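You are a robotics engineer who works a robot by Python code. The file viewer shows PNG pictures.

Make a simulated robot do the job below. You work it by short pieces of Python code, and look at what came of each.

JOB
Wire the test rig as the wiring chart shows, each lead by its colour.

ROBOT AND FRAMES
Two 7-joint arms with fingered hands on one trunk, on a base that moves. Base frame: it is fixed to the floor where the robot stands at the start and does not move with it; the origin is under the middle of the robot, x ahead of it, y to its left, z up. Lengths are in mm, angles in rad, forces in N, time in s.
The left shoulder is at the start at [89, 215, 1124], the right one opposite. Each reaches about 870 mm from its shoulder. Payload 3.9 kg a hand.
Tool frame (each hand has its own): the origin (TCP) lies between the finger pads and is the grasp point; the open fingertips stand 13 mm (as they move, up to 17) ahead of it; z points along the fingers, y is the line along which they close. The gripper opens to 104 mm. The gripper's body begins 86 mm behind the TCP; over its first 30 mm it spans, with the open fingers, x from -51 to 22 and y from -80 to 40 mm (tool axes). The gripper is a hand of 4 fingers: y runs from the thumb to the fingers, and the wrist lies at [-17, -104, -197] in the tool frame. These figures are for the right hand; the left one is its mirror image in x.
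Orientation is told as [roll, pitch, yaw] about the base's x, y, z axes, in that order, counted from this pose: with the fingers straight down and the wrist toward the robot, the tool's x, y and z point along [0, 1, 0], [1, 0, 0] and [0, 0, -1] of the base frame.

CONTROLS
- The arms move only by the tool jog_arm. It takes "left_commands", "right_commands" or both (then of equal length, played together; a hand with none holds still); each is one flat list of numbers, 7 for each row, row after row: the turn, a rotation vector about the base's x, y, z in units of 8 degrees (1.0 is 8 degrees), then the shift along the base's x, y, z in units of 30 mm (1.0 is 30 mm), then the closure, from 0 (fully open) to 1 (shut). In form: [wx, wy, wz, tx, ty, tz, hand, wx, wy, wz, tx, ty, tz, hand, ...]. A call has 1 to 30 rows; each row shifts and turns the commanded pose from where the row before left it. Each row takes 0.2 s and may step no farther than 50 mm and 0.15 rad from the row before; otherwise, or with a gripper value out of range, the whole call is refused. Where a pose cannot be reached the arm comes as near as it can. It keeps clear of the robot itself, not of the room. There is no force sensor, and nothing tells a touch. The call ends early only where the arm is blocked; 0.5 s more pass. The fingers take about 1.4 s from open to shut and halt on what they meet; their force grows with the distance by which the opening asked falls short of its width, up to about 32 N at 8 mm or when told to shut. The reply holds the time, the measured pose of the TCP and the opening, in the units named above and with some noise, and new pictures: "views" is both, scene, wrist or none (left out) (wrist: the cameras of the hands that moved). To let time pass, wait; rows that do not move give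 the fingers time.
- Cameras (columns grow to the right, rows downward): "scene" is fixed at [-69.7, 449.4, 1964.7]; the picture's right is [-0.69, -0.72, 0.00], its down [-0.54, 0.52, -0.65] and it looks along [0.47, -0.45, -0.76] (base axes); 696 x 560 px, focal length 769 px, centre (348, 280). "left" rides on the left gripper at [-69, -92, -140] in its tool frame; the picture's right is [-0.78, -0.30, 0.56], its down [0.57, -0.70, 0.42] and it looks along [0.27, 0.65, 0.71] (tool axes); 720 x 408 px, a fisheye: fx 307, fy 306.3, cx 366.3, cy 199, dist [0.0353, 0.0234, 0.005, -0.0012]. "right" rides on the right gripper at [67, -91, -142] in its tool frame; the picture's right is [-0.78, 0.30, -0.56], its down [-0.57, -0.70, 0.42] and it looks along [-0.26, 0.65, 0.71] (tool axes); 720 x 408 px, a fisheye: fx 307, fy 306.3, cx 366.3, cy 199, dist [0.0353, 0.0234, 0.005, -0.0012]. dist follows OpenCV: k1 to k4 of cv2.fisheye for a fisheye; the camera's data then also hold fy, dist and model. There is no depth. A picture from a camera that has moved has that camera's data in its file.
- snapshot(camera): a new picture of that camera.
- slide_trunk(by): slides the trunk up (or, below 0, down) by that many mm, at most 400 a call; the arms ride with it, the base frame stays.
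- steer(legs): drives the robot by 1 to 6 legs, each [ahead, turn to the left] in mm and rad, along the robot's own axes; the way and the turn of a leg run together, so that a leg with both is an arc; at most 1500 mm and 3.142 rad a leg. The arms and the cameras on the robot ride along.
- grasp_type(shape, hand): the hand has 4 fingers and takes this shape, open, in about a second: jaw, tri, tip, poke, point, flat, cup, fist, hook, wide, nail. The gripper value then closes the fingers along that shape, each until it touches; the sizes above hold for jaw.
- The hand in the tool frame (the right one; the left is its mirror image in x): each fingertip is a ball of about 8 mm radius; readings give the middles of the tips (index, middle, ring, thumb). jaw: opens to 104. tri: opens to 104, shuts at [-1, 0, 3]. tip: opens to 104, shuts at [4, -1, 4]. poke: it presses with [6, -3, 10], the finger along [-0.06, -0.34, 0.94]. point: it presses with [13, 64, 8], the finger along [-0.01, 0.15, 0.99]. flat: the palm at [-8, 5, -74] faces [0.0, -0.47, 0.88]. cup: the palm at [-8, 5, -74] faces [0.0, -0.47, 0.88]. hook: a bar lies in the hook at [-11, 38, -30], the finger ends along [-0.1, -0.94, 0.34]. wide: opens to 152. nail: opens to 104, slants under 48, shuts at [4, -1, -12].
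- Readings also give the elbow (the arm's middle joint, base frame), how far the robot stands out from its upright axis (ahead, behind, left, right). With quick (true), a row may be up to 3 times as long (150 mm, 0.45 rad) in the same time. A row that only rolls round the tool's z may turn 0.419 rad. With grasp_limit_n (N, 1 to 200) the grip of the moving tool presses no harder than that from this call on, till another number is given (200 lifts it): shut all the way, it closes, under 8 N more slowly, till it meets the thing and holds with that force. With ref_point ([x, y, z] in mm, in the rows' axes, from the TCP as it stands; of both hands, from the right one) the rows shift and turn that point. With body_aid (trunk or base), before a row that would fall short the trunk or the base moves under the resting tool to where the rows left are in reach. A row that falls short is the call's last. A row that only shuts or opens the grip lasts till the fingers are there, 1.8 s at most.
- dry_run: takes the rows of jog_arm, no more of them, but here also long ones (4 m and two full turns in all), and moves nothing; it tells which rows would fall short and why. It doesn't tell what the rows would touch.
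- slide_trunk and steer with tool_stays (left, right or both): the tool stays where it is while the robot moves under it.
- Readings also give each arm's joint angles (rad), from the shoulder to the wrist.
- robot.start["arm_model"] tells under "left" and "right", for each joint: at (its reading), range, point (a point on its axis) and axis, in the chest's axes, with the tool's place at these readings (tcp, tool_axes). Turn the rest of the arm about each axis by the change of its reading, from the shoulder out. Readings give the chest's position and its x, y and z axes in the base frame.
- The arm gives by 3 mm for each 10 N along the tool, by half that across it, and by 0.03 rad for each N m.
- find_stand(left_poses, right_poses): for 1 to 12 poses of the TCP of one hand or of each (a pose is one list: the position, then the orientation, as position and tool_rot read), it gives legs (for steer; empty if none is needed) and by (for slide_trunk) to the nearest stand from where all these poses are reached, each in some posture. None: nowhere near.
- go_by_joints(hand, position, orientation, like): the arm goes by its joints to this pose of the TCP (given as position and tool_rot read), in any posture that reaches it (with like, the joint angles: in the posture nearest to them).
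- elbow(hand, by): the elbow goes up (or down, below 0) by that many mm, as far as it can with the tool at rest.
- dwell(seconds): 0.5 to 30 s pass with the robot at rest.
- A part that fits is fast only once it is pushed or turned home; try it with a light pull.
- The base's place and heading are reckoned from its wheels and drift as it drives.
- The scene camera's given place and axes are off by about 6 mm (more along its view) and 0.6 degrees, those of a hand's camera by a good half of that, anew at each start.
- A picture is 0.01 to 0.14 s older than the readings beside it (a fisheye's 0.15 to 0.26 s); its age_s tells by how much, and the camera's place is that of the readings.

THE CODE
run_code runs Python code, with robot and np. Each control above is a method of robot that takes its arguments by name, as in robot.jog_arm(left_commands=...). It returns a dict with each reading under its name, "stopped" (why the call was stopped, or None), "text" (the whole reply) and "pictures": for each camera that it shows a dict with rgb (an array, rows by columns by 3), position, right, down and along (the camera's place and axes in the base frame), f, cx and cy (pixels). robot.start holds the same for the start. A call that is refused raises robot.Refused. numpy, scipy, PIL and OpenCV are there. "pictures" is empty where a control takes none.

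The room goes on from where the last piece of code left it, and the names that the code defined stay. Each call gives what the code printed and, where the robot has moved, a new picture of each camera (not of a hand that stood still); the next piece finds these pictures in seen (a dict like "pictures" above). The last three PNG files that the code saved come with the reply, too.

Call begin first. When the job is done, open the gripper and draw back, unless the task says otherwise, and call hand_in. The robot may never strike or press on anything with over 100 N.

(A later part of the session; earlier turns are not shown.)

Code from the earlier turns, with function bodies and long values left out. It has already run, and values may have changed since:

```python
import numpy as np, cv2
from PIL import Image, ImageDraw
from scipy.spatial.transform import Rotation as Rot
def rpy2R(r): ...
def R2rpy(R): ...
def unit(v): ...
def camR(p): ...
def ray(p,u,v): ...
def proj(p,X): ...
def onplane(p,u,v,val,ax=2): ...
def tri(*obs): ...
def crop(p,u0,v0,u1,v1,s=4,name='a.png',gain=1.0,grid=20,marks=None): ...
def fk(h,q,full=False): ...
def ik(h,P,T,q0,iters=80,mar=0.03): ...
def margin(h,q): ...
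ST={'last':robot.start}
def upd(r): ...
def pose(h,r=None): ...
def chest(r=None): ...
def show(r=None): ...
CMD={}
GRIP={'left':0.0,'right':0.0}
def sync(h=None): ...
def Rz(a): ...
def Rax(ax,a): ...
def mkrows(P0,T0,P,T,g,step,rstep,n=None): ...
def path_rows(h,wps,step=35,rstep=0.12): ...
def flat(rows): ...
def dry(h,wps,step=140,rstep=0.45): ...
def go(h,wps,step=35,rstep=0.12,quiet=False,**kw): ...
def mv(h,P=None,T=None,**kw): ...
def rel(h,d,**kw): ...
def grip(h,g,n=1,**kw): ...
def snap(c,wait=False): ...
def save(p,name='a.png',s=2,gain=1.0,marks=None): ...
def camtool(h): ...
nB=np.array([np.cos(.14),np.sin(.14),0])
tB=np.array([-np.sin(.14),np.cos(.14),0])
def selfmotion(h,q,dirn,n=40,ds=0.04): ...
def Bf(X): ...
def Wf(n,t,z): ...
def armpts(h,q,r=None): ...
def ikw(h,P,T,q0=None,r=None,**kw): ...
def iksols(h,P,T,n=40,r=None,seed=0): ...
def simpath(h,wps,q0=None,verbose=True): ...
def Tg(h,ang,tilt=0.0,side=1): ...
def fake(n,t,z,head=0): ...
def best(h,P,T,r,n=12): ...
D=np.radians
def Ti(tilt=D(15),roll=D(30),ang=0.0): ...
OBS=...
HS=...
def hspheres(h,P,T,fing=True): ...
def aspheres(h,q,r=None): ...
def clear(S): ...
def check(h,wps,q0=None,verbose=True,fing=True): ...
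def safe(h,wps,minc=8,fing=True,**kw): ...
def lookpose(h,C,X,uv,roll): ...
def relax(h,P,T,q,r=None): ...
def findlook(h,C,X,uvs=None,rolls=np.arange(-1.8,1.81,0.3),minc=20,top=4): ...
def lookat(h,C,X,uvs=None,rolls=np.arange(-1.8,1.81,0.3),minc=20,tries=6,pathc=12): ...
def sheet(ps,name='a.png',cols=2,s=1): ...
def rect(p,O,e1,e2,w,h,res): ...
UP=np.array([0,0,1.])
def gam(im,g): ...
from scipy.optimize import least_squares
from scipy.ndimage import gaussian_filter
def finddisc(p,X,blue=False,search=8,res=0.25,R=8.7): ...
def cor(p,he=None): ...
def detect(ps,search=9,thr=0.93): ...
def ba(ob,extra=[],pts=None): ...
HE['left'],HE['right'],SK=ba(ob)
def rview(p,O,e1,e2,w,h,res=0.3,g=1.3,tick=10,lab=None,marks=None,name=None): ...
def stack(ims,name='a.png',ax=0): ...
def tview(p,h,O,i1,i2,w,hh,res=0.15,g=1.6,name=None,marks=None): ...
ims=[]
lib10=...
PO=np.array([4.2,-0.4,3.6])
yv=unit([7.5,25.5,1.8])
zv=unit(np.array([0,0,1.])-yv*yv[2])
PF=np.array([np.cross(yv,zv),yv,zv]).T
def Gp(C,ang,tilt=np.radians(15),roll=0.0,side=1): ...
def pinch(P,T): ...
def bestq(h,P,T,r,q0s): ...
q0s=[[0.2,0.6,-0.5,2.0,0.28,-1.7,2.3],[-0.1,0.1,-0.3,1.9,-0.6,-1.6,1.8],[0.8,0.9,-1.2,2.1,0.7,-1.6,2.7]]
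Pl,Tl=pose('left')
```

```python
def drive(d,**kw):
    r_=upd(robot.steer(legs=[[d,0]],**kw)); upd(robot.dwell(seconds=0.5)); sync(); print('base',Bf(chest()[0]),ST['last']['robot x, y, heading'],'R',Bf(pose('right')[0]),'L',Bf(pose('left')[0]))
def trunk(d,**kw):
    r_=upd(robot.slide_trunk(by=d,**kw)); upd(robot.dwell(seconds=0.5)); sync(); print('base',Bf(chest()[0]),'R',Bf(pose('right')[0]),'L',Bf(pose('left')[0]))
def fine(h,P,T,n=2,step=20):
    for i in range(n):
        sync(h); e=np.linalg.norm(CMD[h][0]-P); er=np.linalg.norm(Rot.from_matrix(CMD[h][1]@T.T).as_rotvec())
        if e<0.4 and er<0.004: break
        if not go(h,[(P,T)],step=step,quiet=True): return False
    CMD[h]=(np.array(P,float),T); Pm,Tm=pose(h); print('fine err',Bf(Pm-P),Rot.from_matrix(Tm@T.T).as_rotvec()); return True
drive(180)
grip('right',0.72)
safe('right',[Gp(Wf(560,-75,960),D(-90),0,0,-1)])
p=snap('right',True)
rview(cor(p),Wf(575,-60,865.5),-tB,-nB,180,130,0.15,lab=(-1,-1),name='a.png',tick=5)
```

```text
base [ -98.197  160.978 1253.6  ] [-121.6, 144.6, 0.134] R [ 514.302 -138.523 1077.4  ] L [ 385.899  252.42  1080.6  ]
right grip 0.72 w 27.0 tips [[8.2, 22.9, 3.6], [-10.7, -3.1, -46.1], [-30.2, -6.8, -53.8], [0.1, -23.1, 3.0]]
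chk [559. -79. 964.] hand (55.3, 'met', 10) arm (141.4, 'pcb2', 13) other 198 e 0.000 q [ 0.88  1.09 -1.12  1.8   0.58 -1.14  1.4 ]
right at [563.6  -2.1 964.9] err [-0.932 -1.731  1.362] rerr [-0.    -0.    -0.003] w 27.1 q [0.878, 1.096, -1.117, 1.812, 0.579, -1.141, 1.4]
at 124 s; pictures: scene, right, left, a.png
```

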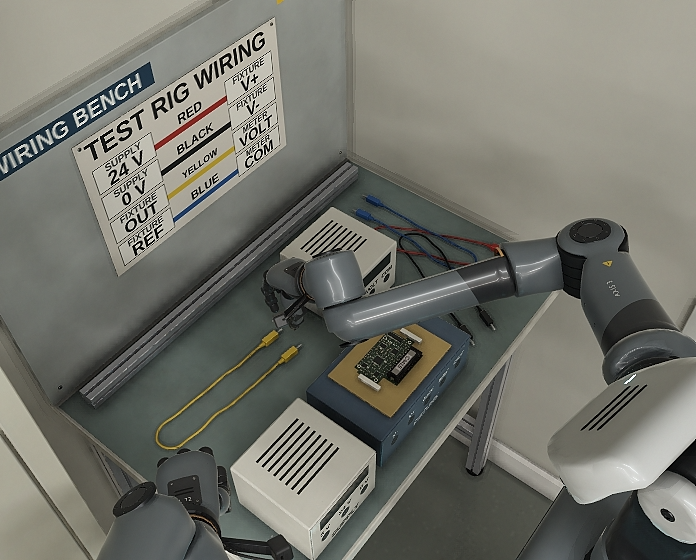

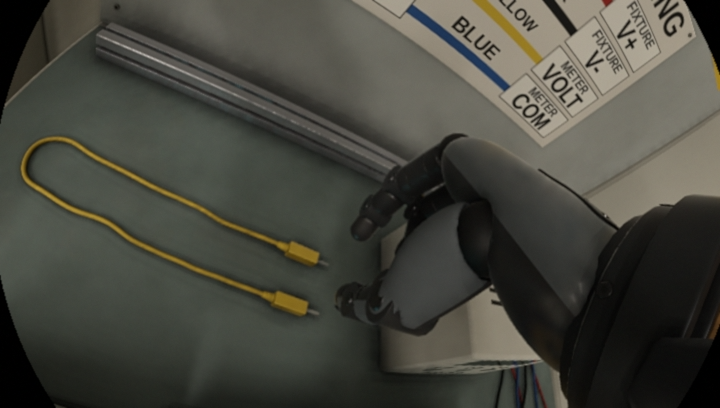

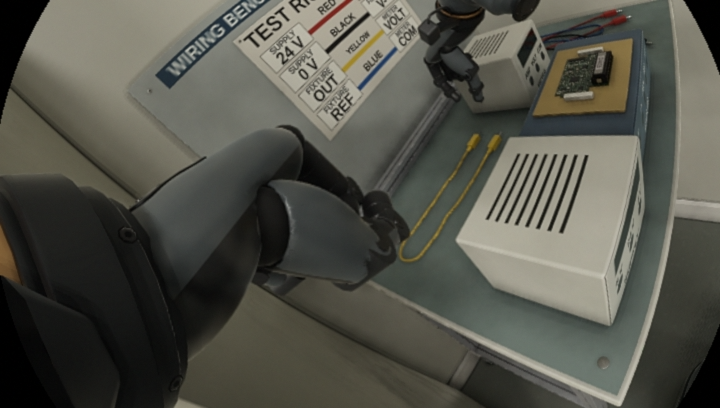

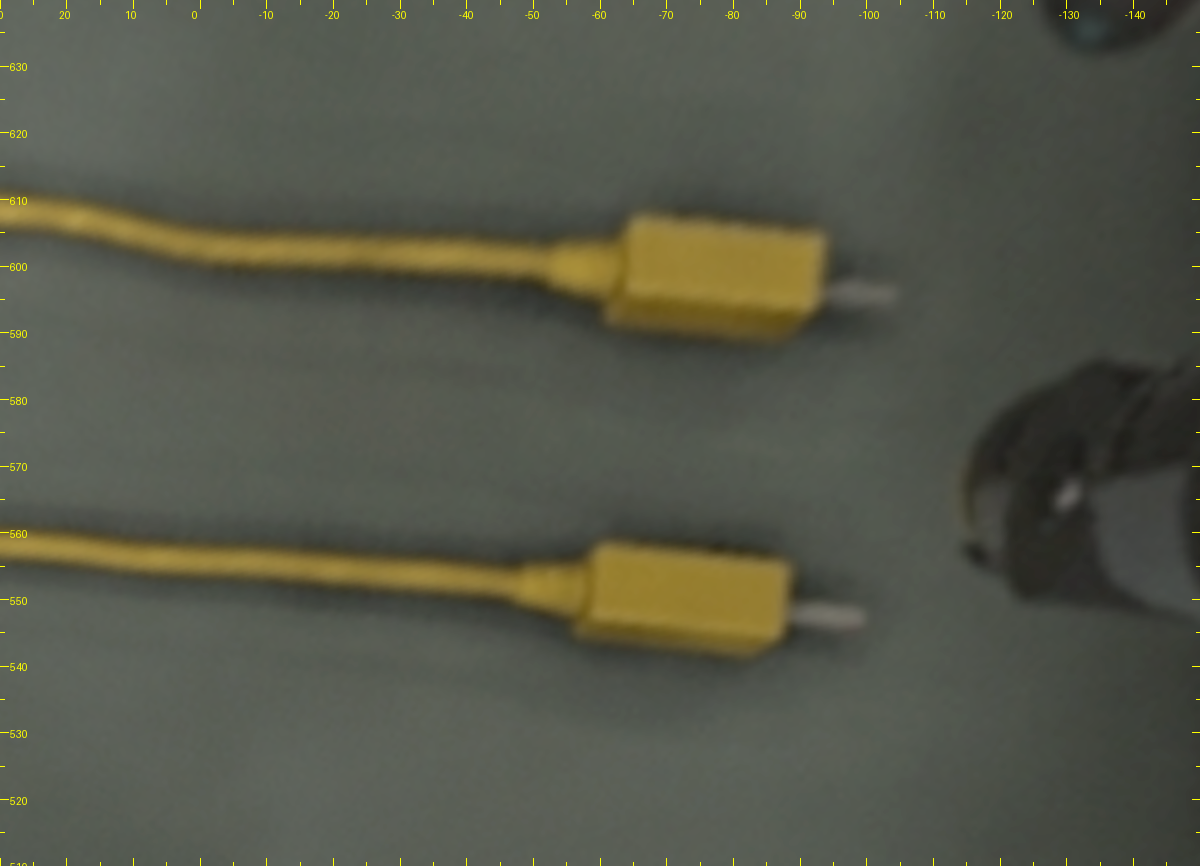

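```python
lib11=r'''
from scipy.ndimage import map_coordinates
from scipy.spatial import ConvexHull
PL={'L':29.5,'W':11.5,'H':11.5,'pin':14.0}
def plugR(ang,pitch=0.0,roll=0.0):
    a=np.cos(ang)*nB+np.sin(ang)*tB; l=np.cross(UP,a)
    return Rax(l,-pitch)@Rax(a,roll)@np.array([a,l,UP]).T
def corners(C,R,d=None):
    d=d or PL; s=np.array([[i,j,k] for i in(-1,1) for j in(-1,1) for k in(-1,1)])*[d['L']/2,d['W']/2,d['H']/2]
    return C+s@R.T
def colscore(rgb,col):
    f=gaussian_filter(rgb.astype(np.float32),(0.5,0.5,0)); r,g,b=f[...,0],f[...,1],f[...,2]; s=r+g+b+30
    if col=='yellow': return ((r+g)/2-b)/s*6
    if col=='red': return (r-g)/s*4
    if col=='blue': return (b-r)/s*5
    return 1-f.mean(2)/70
def edgepts(p,C,R,col,sc,d=None,rng=3.0,skip=None):
    uv=proj(p,corners(C,R,d)); hull=ConvexHull(uv).vertices; cen=uv.mean(0); out=[]; X=corners(C,R,d)
    for a,b in zip(hull,np.roll(hull,-1)):
        e=uv[b]-uv[a]; Ln=np.linalg.norm(e)
        if Ln<3: continue
        nrm=np.array([e[1],-e[0]])/Ln; nrm*=np.sign(nrm@(uv[a]-cen))
        for f in np.linspace(0.12,0.88,max(2,int(Ln/2))):
            m=proj(p,X[a]+f*(X[b]-X[a])); ss=np.arange(-rng-2,rng+2.01,0.25); pts=m+ss[:,None]*nrm
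            v=map_coordinates(sc,[pts[:,1],pts[:,0]],order=1); gr=v[:-8]-v[8:]; s2=ss[4:-4]; i=gr.argmax()
            if gr[i]<0.12 or i in(0,len(gr)-1): continue
            w=np.maximum(gr-0.6*gr[i],0)*(np.abs(s2-s2[i])<1.5); s0=(w*s2).sum()/w.sum(); q=m+s0*nrm
            if skip is not None and skip(p,q,nrm): continue
            out.append((a,b,f,q,nrm))
    return out
def fitplug(ps,C,R,col,free=(0,1,5),dims=(),its=4,skip=None,rng=4):
    """free: 0..2 shift along n,t,z; 3..5 turn about the plug's axis, its lateral axis, its up axis"""
    ps=[cor(p) for p in ps]; scs=[colscore(p['rgb'],col) for p in ps]; d=dict(PL); C=np.array(C,float)
    def app(x):
        v=np.zeros(6); v[list(free)]=x[:len(free)]; dd=dict(d)
        for k,xx in zip(dims,x[len(free):]): dd[k]=d[k]+xx
        return C+Wf(*v[:3]),R@Rot.from_rotvec(v[3:]/15).as_matrix(),dd
    for it in range(its):
        E=[edgepts(p,C,R,col,sc,d,rng if it<its-2 else 1.5,skip) for p,sc in zip(ps,scs)]
        def f(x):
            c,r,dd=app(x); X=corners(c,r,dd); o=[]
            for p,e in zip(ps,E):
                if not e: continue
                m=np.atleast_2d(proj(p,np.array([X[a]+ff*(X[b]-X[a]) for a,b,ff,q,n in e])))
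                o.append(((m-np.array([k[3] for k in e]))*np.array([k[4] for k in e])).sum(1))
            return np.concatenate(o+[x*0.05])
        s=least_squares(f,np.zeros(len(free)+len(dims)),loss='cauchy',f_scale=0.6); C,R,d=app(s.x)
    a=Bf(R[:,0]); print('fit',Bf(C).round(1),'ang %.1f pitch %.1f'%(np.degrees(np.arctan2(a[1],a[0])),np.degrees(np.arcsin(a[2]))),'n',[len(e) for e in E],'med %.2f'%np.median(np.abs(s.fun)),{k:round(d[k],1) for k in dims})
    return C,R
def pview(p,C,R,w=80,h=56,res=0.13,g=1.5,draw=True,extra=(),cen=None,up=None):
    """picture rectified square to the line of sight, with the plug model drawn in"""
    p=cor(p); cen=C if cen is None else cen; d=unit(cen-p['position']); e1=unit(R[:,0]-d*(d@R[:,0])); e2=np.cross(d,e1)
    if (e2@(UP if up is None else up))>0: e1,e2=-e1,-e2
    im=Image.fromarray(gam(rect(p,cen,e1,e2,w,h,res),g)); dr=ImageDraw.Draw(im); W,H=im.size
    def px(X):
        r=X-p['position']; Y=p['position']+r*((cen-p['position'])@d)/(r@d); return ((Y-cen)@e1/res+W/2,(Y-cen)@e2/res+H/2)
    if draw:
        X=corners(C,R)
        for i in range(8):
            x,y=px(X[i]); dr.ellipse([x-2,y-2,x+2,y+2],fill=(0,255,0))
        for s in (PL['L']/2,PL['L']/2+PL['pin']):
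            x,y=px(C+R[:,0]*s); dr.ellipse([x-2,y-2,x+2,y+2],fill=(255,0,255))
    for X in extra:
        x,y=px(np.array(X)); dr.line([x-4,y,x+4,y],fill=(0,255,255)); dr.line([x,y-4,x,y+4],fill=(0,255,255))
    dr.text((3,3),'%s %d'%(p['cam'],p['id']),fill=(255,255,0))
    ST.setdefault('views',{})[p['id']]=(p,cen,e1,e2,res,W,H)
    return im
def vray(pid,x,y):
    p,cen,e1,e2,res,W,H=ST['views'][pid]; X=cen+e1*(x-W/2)*res+e2*(y-H/2)*res; uv=proj(p,X); return (p,uv[0],uv[1])
def angof(R): a=Bf(R[:,0]); return np.arctan2(a[1],a[0])
'''
open('lib11.py','w').write(lib11); exec(lib11)
p1=p
safe('right',[Gp(Wf(610,-100,930),D(-50),0,0,-1)]); p2=snap('right',True)
Y1=fitplug([p1,p2],Wf(551,-74,860),plugR(D(-95)),'yellow',(0,1,2,5),('L','W','H'))
Y2=fitplug([p1,p2],Wf(601,-79,860),plugR(D(-95)),'yellow',(0,1,2,5),('L','W','H'))
stack([stack([pview(p,*Y) for p in(p1,p2)],None,1) for Y in(Y1,Y2)])
```

```text
chk [ 612. -104.  934.] hand (31.2, 'met', 14) arm (105.7, 'met', 14) other 207 e 0.000 q [ 1.02  1.07 -1.22  1.42  1.31 -0.6   0.23]
right at [620.5 -16.8 934.7] err [0.132 0.646 1.162] rerr [-0.003  0.003 -0.004] w 27.1 q [1.012, 1.059, -1.208, 1.422, 1.3, -0.607, 0.237]
fit [555.8 -76.8 854.3] ang -95.3 pitch 0.0 n [29, 52] med 0.16 {'L': np.float64(28.8), 'W': np.float64(12.1), 'H': np.float64(14.6)}
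fit [605.1 -81.5 855.9] ang -96.0 pitch 0.0 n [46, 48] med 0.24 {'L': np.float64(29.8), 'W': np.float64(13.4), 'H': np.float64(9.6)}
at 126 s; pictures: scene, right, a.png
```

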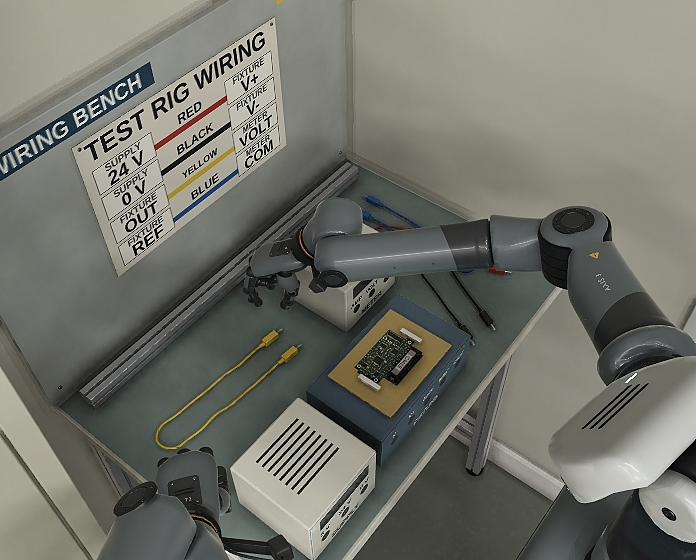

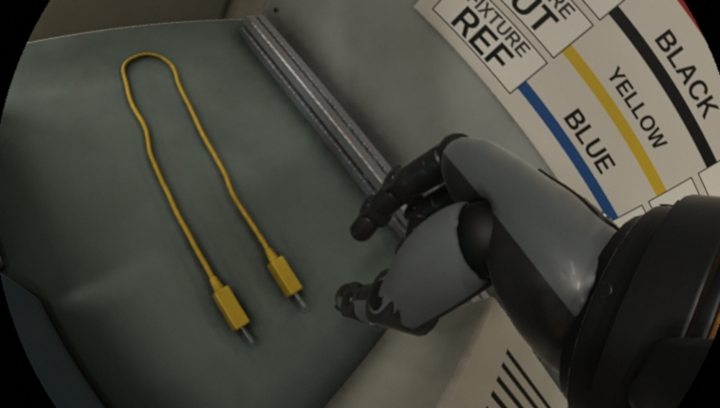

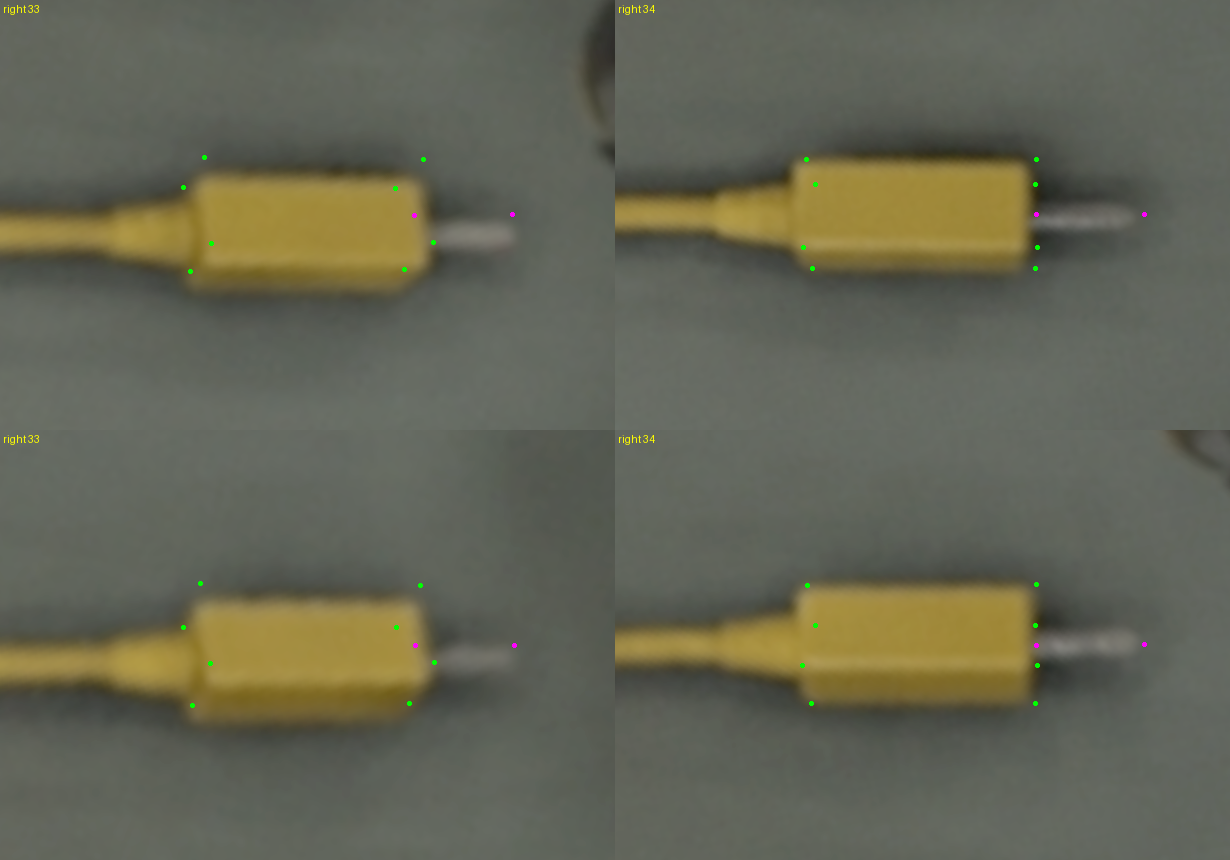

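```python
PL.update(L=30,W=12,H=12)
q0=ST['last']['right_joint angles']
for a in (0,20,40,60,80):
    o=[]
    for side,tilt,qq in((-1,0,[q0]),(1,D(15),q0s)):
        P,T=Gp(Wf(580,-40,863),D(a),tilt,0,side); b=bestq('right',P,T,None,qq)
        o.append('none' if b is None else '%.2f %s %s'%(b[0],b[1].round(1),clear(hspheres('right',P+20*UP,T))))
    print(a,' | '.join(o))
```

```text
0 0.77 [ 0.9  0.6 -0.7  0.8  1.6 -1.2 -1.2] (19.0, 'bench', 22) | 0.30 [ 0.8 -0.1 -0.2  0.7 -0.5 -1.7  2.3] (19.7, 'bench', 22)
20 none | 0.40 [ 1.   0.6 -1.3  1.3  0.6 -1.6  2.6] (19.7, 'bench', 22)
40 none | 0.61 [ 1.   0.7 -1.4  1.4  0.5 -1.4  2.4] (19.7, 'bench', 22)
60 none | 0.86 [ 1.   0.9 -1.4  1.5  0.5 -1.1  2.1] (19.7, 'bench', 22)
80 none | 0.99 [ 0.6  0.8 -0.9  1.5  0.4 -1.   1.5] (19.7, 'bench', 22)
at 126 s; pictures: none, as the robot has not moved
```

```python
ZB=854.0
grip('right',0.75)
a=D(-95); C=Wf(553,-75,ZB+6)
safe('right',[Gp(C+45*UP,a,0,0,-1),Gp(C+25*UP,a,0,0,-1)],minc=5)
p=snap('right',True)
Y1=fitplug([p],C,plugR(a),'yellow',(0,1,5),rng=6)
Pm,Tm=pose('right'); tips=np.array(ST['last']['right_fingertips'])@Tm.T+Pm
pview(p,*Y1,w=110,h=90,extra=[tips[0],tips[3],pinch(Pm,Tm)]).save('a.png'); print(Bf(tips))
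```

```text
right grip 0.75 w 25.4 tips [[9.4, 20.3, 4.0], [-10.7, -3.1, -46.1], [-30.2, -6.8, -53.8], [-0.1, -22.5, 3.1]]
chk [552. -79. 909.] hand (33.8, 'met', 14) arm (87.1, 'pcb2', 14) other 200 e 0.000 q [ 0.81  1.   -1.15  1.72  0.45 -1.14  1.52]
chk [552. -79. 889.] hand (21.0, 'bench', 22) arm (67.4, 'pcb2', 14) other 202 e 0.001 q [ 0.79  0.97 -1.17  1.68  0.41 -1.11  1.53]
right at [559.8  -2.3 888.3] err [ 2.568 -1.01  -0.238] rerr [-0.004 -0.    -0.003] w 24.9 q [0.792, 0.977, -1.164, 1.688, 0.419, -1.121, 1.525]
fit [553.1 -73.3 860. ] ang -95.6 pitch 0.0 n [49] med 0.41 {}
[[ 576.268  -78.964  885.589]
 [ 543.85   -88.609  933.73 ]
 [ 532.776 -105.328  940.876]
 [ 532.999  -72.154  883.522]]
at 129 s; pictures: scene, right, a.png
```

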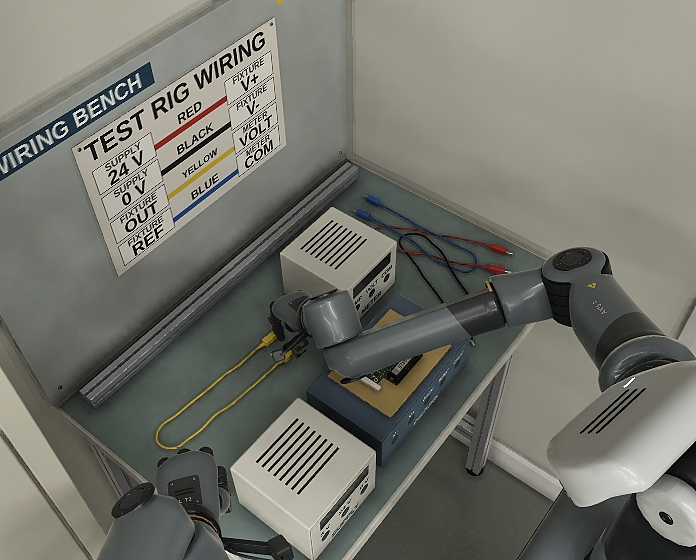

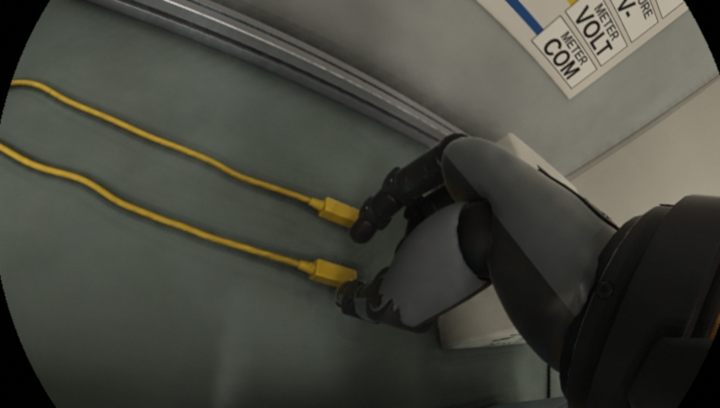

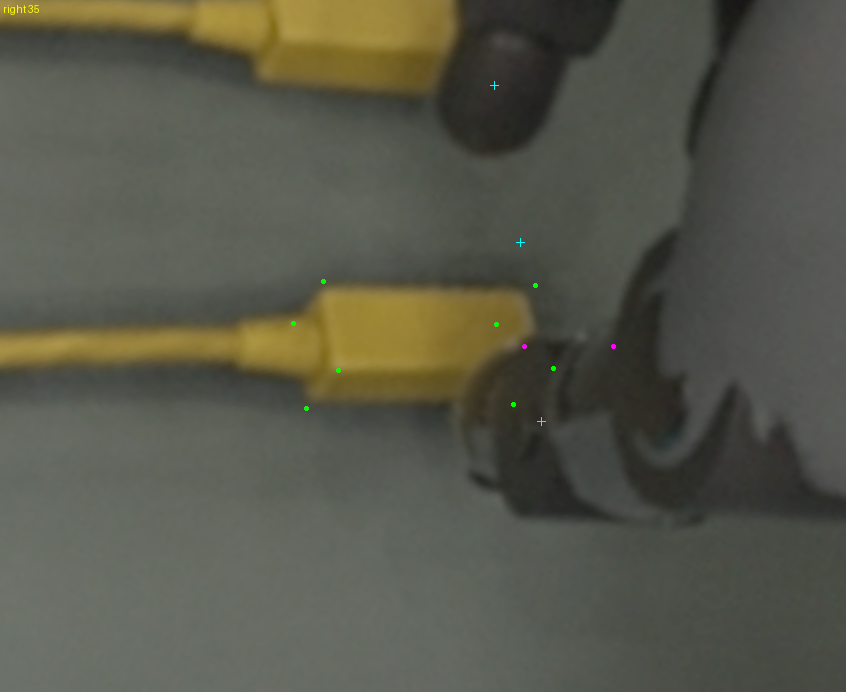

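```python
a=angof(Y1[1]); C=Y1[0].copy()
def at(C,z): C=np.array(C,float); C[2]=z; return C
fine('right',*Gp(at(C,ZB+16),a,0,0,-1))
for z in range(15,3,-1):
    mv('right',*Gp(at(C,ZB+z),a,0,0,-1),quiet=True); Pm,Tm=pose('right'); e=Pm-CMD['right'][0]
    tp=ST['last']['right_fingertips']; print(z,Bf(e).round(1),Rot.from_matrix(Tm@CMD['right'][1].T).as_rotvec(),tp[0],tp[3],ST['last']['right_grip_width'])
    if z==15: e0=e[2]
    if e[2]-e0>1.2: break
```

```text
right at [555.6   2.6 872. ] err [-1.464  2.142 -1.538] rerr [ 0.003 -0.005  0.004] w 24.9 q [0.768, 0.955, -1.173, 1.667, 0.38, -1.107, 1.555]
right at [558.5  -1.6 875.3] err [ 1.436 -2.058  1.762] rerr [0.001 0.006 0.002] w 24.9 q [0.775, 0.958, -1.168, 1.665, 0.407, -1.11, 1.538]
fine err [ 1.135 -2.238  1.762] [0.001 0.006 0.002]
15 [-0.7 -0.7  2.3] [0.001 0.006 0.002] [9.4, 20.3, 4.0] [-0.1, -22.5, 3.1] 24.9
right at [555.5  -0.3 874.7] err [-1.564 -0.758  3.162] rerr [0.001 0.006 0.002] w 24.9 q [0.775, 0.956, -1.169, 1.663, 0.403, -1.11, 1.539]
14 [-1.7 -0.5  3.2] [0.001 0.006 0.002] [9.4, 20.3, 4.0] [-0.1, -22.5, 3.1] 24.9
right at [556.3  -1.4 872.9] err [-0.764 -1.858  2.362] rerr [0.001 0.006 0.002] w 24.9 q [0.773, 0.953, -1.169, 1.66, 0.401, -1.107, 1.539]
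13 [-1.  -1.7  2.4] [0.001 0.006 0.002] [9.4, 20.3, 4.0] [-0.1, -22.5, 3.1] 24.9
12 [-1.1  0.6  2.6] [0.001 0.006 0.002] [9.4, 20.3, 4.0] [-0.1, -22.5, 3.1] 24.9
11 [-0.   0.4  1.8] [0.001 0.006 0.002] [9.4, 20.3, 4.0] [-0.1, -22.5, 3.1] 24.9
10 [-0.9 -0.8  1.7] [0.003 0.006 0.003] [9.4, 20.3, 4.0] [-0.1, -22.5, 3.1] 24.9
right at [556.6  -0.5 869.5] err [-0.464 -0.958  2.962] rerr [0.002 0.007 0.002] w 24.9 q [0.77, 0.946, -1.173, 1.651, 0.394, -1.103, 1.543]
9 [-0.6 -0.9  3. ] [0.002 0.007 0.002] [9.4, 20.3, 4.0] [-0.1, -22.5, 3.1] 24.9
8 [-0.6 -0.9  2.1] [0.002 0.007 0.002] [9.4, 20.3, 4.0] [-0.1, -22.5, 3.1] 24.9
7 [ 0.7 -0.8  1.8] [0.002 0.007 0.002] [9.4, 20.3, 4.0] [-0.1, -22.5, 3.1] 24.9
6 [-0.1 -1.2  1. ] [0.002 0.007 0.002] [9.4, 20.3, 4.0] [-0.1, -22.5, 3.1] 24.9
5 [ 0.1 -0.3  1.6] [0.002 0.007 0.002] [9.4, 20.3, 4.0] [0.0, -21.3, 3.0] 25.1
4 [-0.1 -0.2  2.5] [0.004 0.006 0.002] [9.4, 20.3, 4.0] [0.0, -21.3, 3.0] 25.1
at 136 s; pictures: scene, right
```

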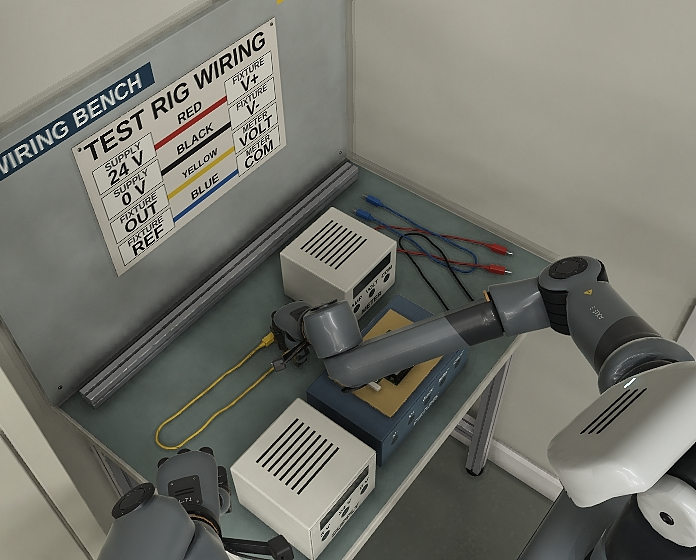

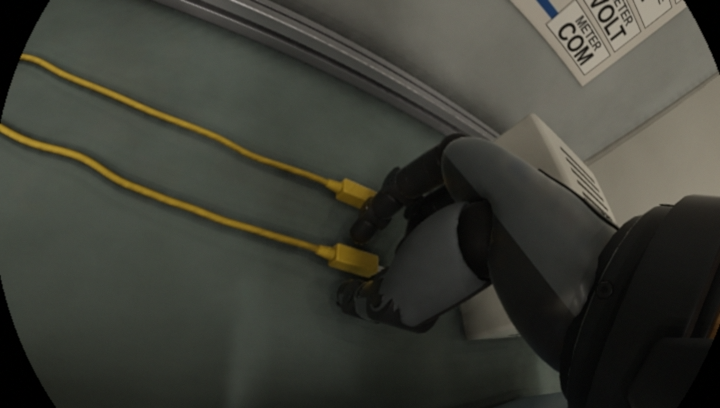

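```python
p=snap('right',True); pl=snap('left')
Pm,Tm=pose('right'); tips=np.array(ST['last']['right_fingertips'])@Tm.T+Pm
print(Bf(pinch(Pm,Tm)),Bf(pinch(*CMD['right'])))
Yn=fitplug([p],Y1[0],Y1[1],'yellow',(0,1,5),rng=5)
stack([pview(p,*Yn,w=80,h=80,extra=[tips[0],tips[3],pinch(Pm,Tm)],g=1.8),pview(pl,*Yn,w=80,h=80,g=1.8,draw=False)],'a.png',1)
```

```text
[552.896 -73.472 860.376] [553.123 -73.262 858.   ]
fit [552.3 -71.1 860. ] ang -97.2 pitch 0.0 n [66] med 0.21 {}
at 137 s; pictures: scene, a.png
```

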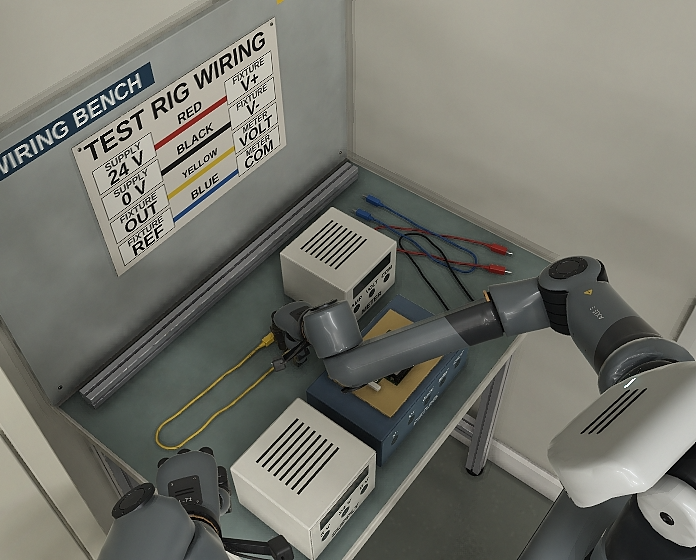

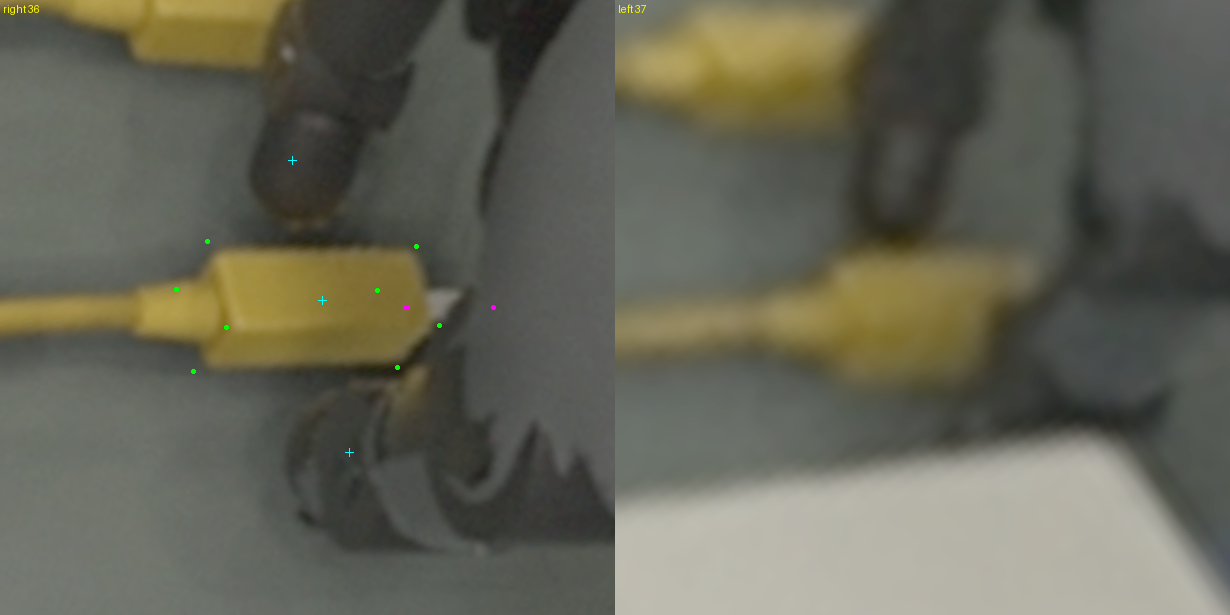

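```python
PL.update(L=28,W=11,H=11)
def shiftof(p0,p1,box):
    u0,v0,u1,v1=box; a=cv2.cvtColor(p0['rgb'],cv2.COLOR_RGB2GRAY).astype(np.float32); b=cv2.cvtColor(p1['rgb'],cv2.COLOR_RGB2GRAY).astype(np.float32)
    c=cv2.matchTemplate(b[v0-14:v1+14,u0-14:u1+14],a[v0:v1,u0:u1],cv2.TM_CCOEFF_NORMED); j,i=np.unravel_index(c.argmax(),c.shape)
    if i in(0,28) or j in(0,28): return np.array([np.nan,np.nan])
    return np.array([i-14+0.5*(c[j,i-1]-c[j,i+1])/(c[j,i-1]-2*c[j,i]+c[j,i+1]),j-14+0.5*(c[j-1,i]-c[j+1,i])/(c[j-1,i]-2*c[j,i]+c[j+1,i])])
p0=snap('right')
for z in (12,10,8,6,4,3,2,1,0,-1):
    mv('right',*Gp(at(C,ZB+z),a,0,0,-1),quiet=True); p=snap('right',True); Pm,Tm=pose('right'); e=Pm-CMD['right'][0]
    tp=ST['last']['right_fingertips']; print(z,Bf(e).round(1),shiftof(p0,p,(300,232,345,272)).round(2),tp[0],tp[3])
    if z==12: e0=e[2]
    if e[2]>4.5: break
```

```text
right at [556.2  -2.1 871.3] err [-0.864 -2.558  1.762] rerr [0.003 0.006 0.002] w 25.9 q [0.768, 0.949, -1.166, 1.656, 0.396, -1.107, 1.538]
12 [-0.8 -2.7  1.9] [-5.68  4.1 ] [9.4, 20.3, 4.0] [0.2, -21.2, 3.2]
10 [ 0.3 -0.5  2.2] [-4.37  4.02] [9.4, 20.3, 4.0] [0.2, -21.2, 3.2]
8 [ 0.9 -0.9  2.3] [-2.96  2.9 ] [9.4, 20.3, 4.0] [0.2, -21.2, 3.2]
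6 [ 0.1 -0.7  2.7] [-2.11  2.31] [9.4, 20.3, 4.0] [0.2, -21.2, 3.2]
right at [557.6  -0.6 864.6] err [ 0.536 -1.058  3.062] rerr [0.002 0.005 0.003] w 25.8 q [0.763, 0.935, -1.171, 1.635, 0.384, -1.094, 1.541]
4 [ 0.2 -1.1  3.1] [0.06 1.57] [9.4, 20.3, 4.0] [0.2, -21.2, 3.2]
right at [557.5  -0.6 864.5] err [ 0.436 -1.058  3.962] rerr [0.004 0.004 0.004] w 25.8 q [0.763, 0.935, -1.169, 1.635, 0.386, -1.094, 1.541]
3 [ 0.1 -1.1  3.9] [-0.35  1.36] [9.4, 20.3, 4.0] [0.2, -21.2, 3.2]
right at [557.3  -0.5 864.4] err [ 0.236 -0.958  4.862] rerr [0.002 0.008 0.002] w 25.9 q [0.763, 0.935, -1.169, 1.634, 0.386, -1.094, 1.539]
2 [ 0.  -0.9  4.7] [0.27 1.04] [9.4, 20.3, 4.0] [0.1, -22.1, 3.2]
at 144 s; pictures: scene
```

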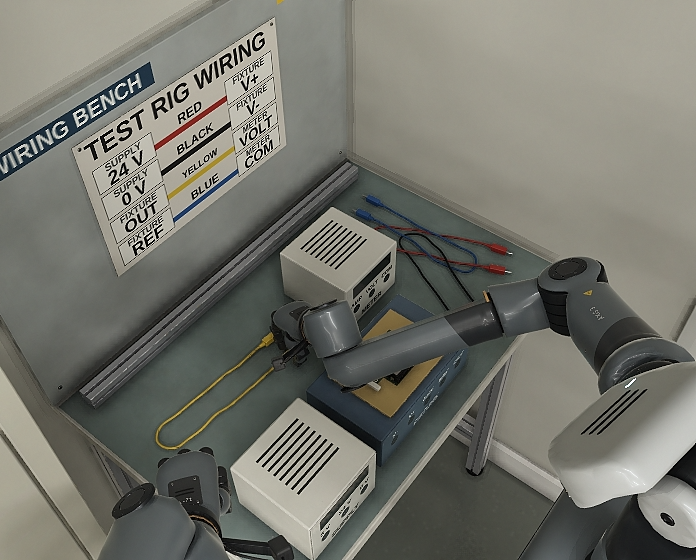

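```python
mv('right',*Gp(at(C,859.2),a,0,0,-1),quiet=True)
grip('right',1.0,grasp_limit_n=6); p0=snap('right',True)
grip('right',1.0,n=3,grasp_limit_n=200); p1=snap('right',True)
rel('right',25*UP,step=8); p2=snap('right',True)
ims=[]
for p in(p0,p1,p2):
    Pm,Tm=p['right_pose']; ims.append(pview(p,pinch(Pm,Tm)-3.5*UP,plugR(a),w=64,h=64,res=0.15,g=1.8))
stack(ims,'a.png',1)
```

```text
right grip 1.0 w 8.7 tips [[8.2, 10.1, 4.0], [-11.5, -2.6, -51.1], [-29.4, -6.9, -58.6], [-1.6, -12.2, 3.4]]
right grip 1.0 w 2.4 tips [[6.7, 1.2, 1.0], [-11.1, -1.8, -57.1], [-29.9, -3.6, -63.8], [-14.1, -2.9, -2.1]]
right at [556.4  -0.9 888.9] err [-0.664 -1.358  1.162] rerr [0.002 0.005 0.002] w 0.0 q [0.794, 0.976, -1.159, 1.695, 0.431, -1.134, 1.527]
at 150 s; pictures: scene, right, a.png
```

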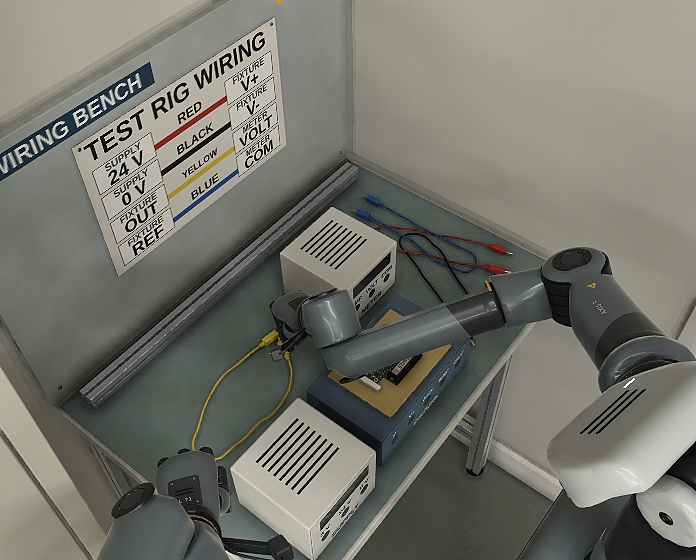

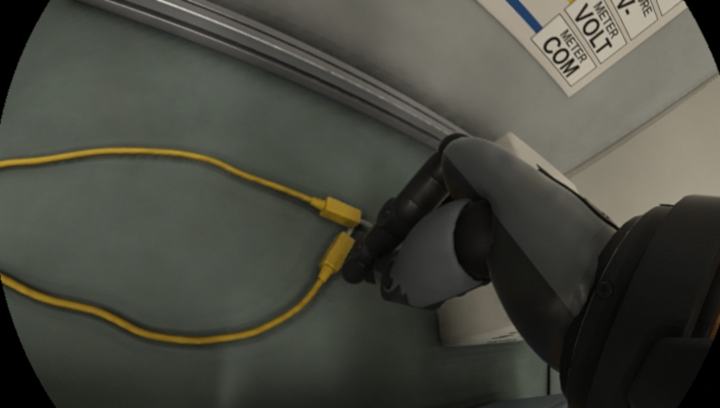

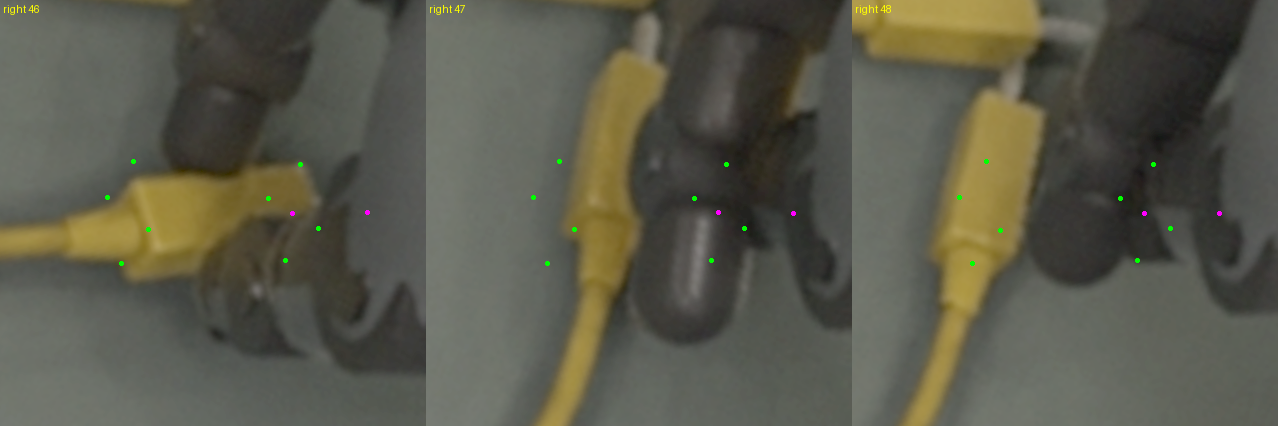

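```python
ZB=852.0
rel('right',35*UP,quiet=True)
GRIP['right']=0.0; upd(robot.grasp_type(shape='tri',hand='right')); grip('right',0.75,grasp_limit_n=200)
p=snap('right',True)
rview(cor(p),Wf(575,-40,ZB+11),-tB,-nB,180,130,0.2,lab=(-1,-1),name='a.png',tick=5)
```

```text
right grip 0.75 w 24.2 tips [[9.4, 21.8, 3.2], [-11.0, 21.8, 3.7], [-30.1, -7.0, -54.2], [-0.9, -22.2, 3.2]]
at 156 s; pictures: scene, right, a.png
```

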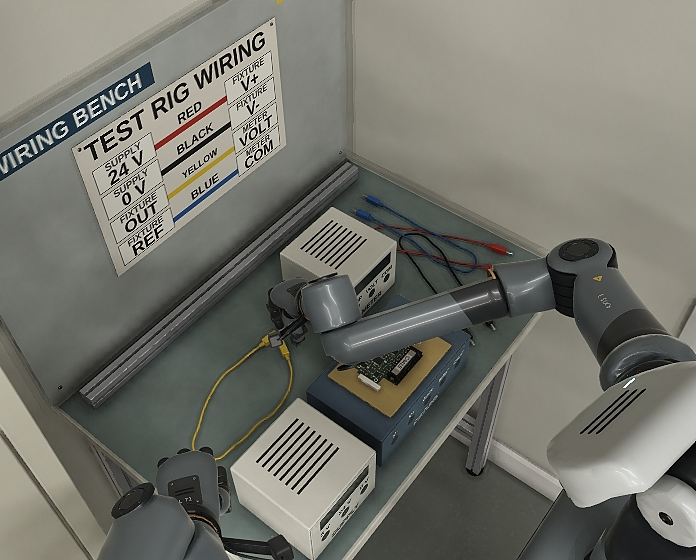

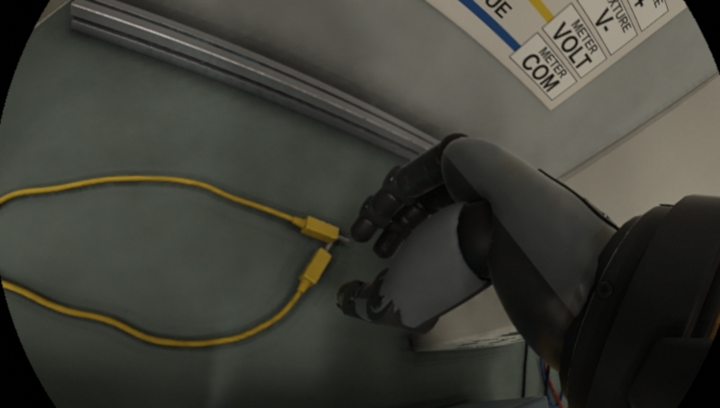

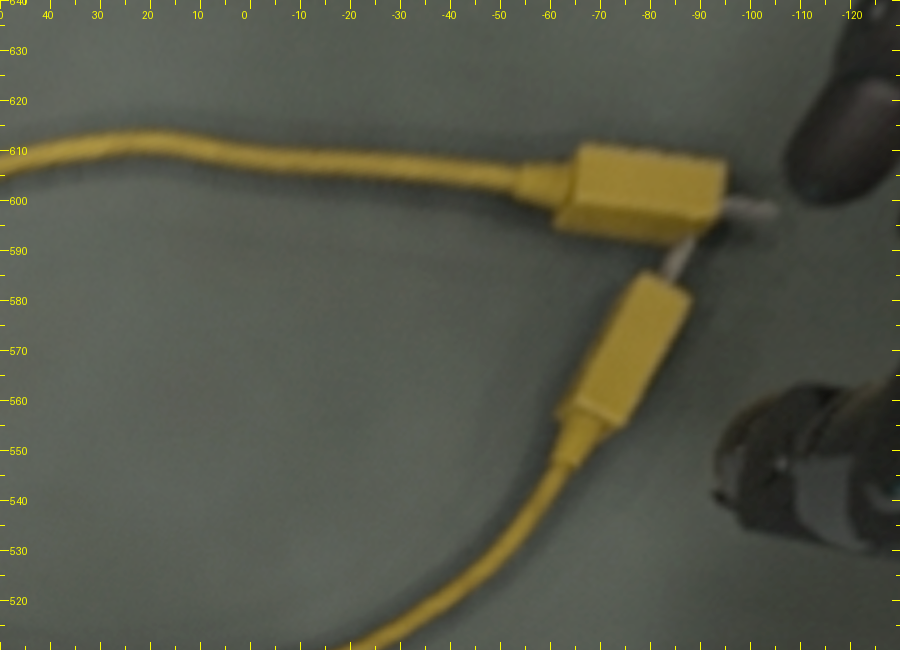

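```python
PO=np.array([-0.9,0.0,3.3]); PF=np.eye(3)
HS[:]=[(-17,-104,-197,72),(-17,-68,-148,50),(-13,-35,-115,38),(-30,5,-88,24),(2,5,-90,24),(-36,25,-72,14),(12,33,-80,13),(67,-91,-145,26),(45,-85,-148,22),(0,-28,-78,19),
 (-35,15,-27,10),(-11,38,-36,11),(-30,-6,-52,9),(-11,28,-10,9.5),(-31,-8,-32,9),(0,-33,-51,13),(0,-24,-16,10),(11,36,-36,11),(9,26,-10,9.5)]
OBS['bench']=([243,-560,815],[790,245,852])
Y1=fitplug([p],Wf(570,-76,ZB+5.5),plugR(D(-28)),'yellow',(0,1,5),rng=5)
Y2=fitplug([p],Wf(604,-80,ZB+5.5),plugR(D(-97)),'yellow',(0,1,5),rng=5)
a=angof(Y1[1])
for side in(1,-1):
    P,T=Gp(at(Y1[0],861),a,0,0,side); b=bestq('right',P,T,None,q0s+[ST['last']['right_joint angles']]); print(side,b)
check('right',[Gp(at(Y1[0],930),D(60),0,0,1),Gp(at(Y1[0],930),a,0,0,1),Gp(at(Y1[0],870),a,0,0,1)])
```

```text
fit [571.5 -78.  857.5] ang -24.7 pitch 0.0 n [44] med 0.47 {}
fit [604.4 -81.4 857.5] ang -98.1 pitch 0.0 n [43] med 0.49 {}
1 None
-1 (np.float64(1.0232608380298973), array([ 0.93 ,  0.826, -0.954,  1.091,  1.782, -0.984, -0.971]))
chk [572. -77. 933.] hand (51.8, 'met', 10) arm (109.7, 'pcb2', 13) other 197 e 0.000 q [ 0.9   0.92 -1.11  1.63  0.58 -1.32  1.51]
chk [572. -78. 933.] hand (48.8, 'met', 11) arm (102.5, 'pcb2', 9) other 165 e 0.000 q [ 1.19  0.31 -0.98  0.66  0.75 -1.95  2.45]
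chk [572. -78. 873.] hand (8.6, 'bench', 20) arm (99.5, 'sup', 12) other 166 e 0.007 q [ 1.34  0.18 -1.81  0.36  1.55 -1.64  2.46]
at 156 s; pictures: none, as the robot has not moved
```

```python
lib12=r'''
def at(C,z): C=np.array(C,float); C[2]=z; return C
def dirv(a): return np.cos(a)*nB+np.sin(a)*tB
def err(h='right'): return pose(h)[0]-CMD[h][0]
def step(P,T,**kw):
    rows,end=path_rows('right',[(P,T)],kw.pop('st',20),0.08); r=upd(robot.jog_arm(right_commands=flat(rows),**kw))
    if r.get('stopped'): sync('right'); raise RuntimeError('stopped')
    CMD['right']=end; return err()
def touchdown(C,a,side,zexp=861.0,extra=4.0):
    """lower the pinch over C till the tips meet the mat; the offset between command and reading is averaged on the way"""
    es=[]
    for dz in(20,17,14): es.append(step(*Gp(at(C,zexp+dz),a,0,0,side)))
    off=np.mean(es,0); es=[]
    for dz in(11,8.5,6): es.append(step(*Gp(at(C,zexp+dz)-off,a,0,0,side)))
    off2=np.mean(es,0); off=np.r_[(off[:2]+off2[:2])/2,off2[2]]; log=[]
    for dz in np.arange(3,-9,-1.5):
        e=step(*Gp(at(C,zexp+dz)-off,a,0,0,side)); log.append((dz,round(e[2]-off[2],1)))
        if e[2]-off[2]>2.4: break
    zc=zexp+dz+e[2]-off[2]
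    print('off',Bf(off).round(1),'log',[(float(x),float(y)) for x,y in log],'contact z %.1f'%zc)
    step(*Gp(at(C,zc+0.2)-off,a,0,0,side)); return zc,off
def inhand(p,dx=0,side=1):
    Pm,Tm=p['right_pose']; R=Tm@np.array([[side,0,0],[0,-side,0],[0,0,-1.]]).T
    return pinch(Pm,Tm)+Tm@np.array([dx*side,0,3.5]),R
'''
open('lib12.py','w').write(lib12); exec(lib12)
safe('right',[Gp(at(Y1[0],910),a,0,0,-1),Gp(at(Y1[0],885),a,0,0,-1)],minc=5)
p=snap('right',True); Y1=fitplug([p],*Y1,'yellow',(0,1,5),rng=5); a=angof(Y1[1])
im0=pview(p,*Y1,w=64,h=64,res=0.2,g=1.8)
zc,off=touchdown(Y1[0],a,-1)
p=snap('right',True)
stack([im0,pview(p,*inhand(p,0,-1),w=64,h=64,res=0.2,g=1.8)],'a.png',1)
```

```text
chk [571. -78. 913.] hand (48.6, 'bench', 20) arm (92.8, 'met', 14) other 199 e 0.000 q [ 1.05  0.95 -1.1   1.2   1.91 -0.96 -0.91]
chk [571. -78. 888.] hand (23.6, 'bench', 20) arm (67.8, 'met', 14) other 324 e 0.001 q [ 1.02  0.91 -1.1   1.15  1.91 -0.94 -0.95]
right at [575.2   3.8 893.1] err [-0.759  1.035  4.8  ] rerr [-0.005  0.003 -0.002] w 23.7 q [1.012, 0.902, -1.073, 1.154, 1.88, -0.955, -0.93]
fit [572.5 -78.6 857.5] ang -25.5 pitch 0.0 n [39] med 0.38 {}
off [ 1.  -0.1  2.7] log [(3.0, 0.6), (1.5, -1.2), (0.0, 0.7), (-1.5, -0.0), (-3.0, 1.1), (-4.5, 2.2), (-6.0, 4.2)] contact z 859.2
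at 168 s; pictures: scene, right, a.png
```

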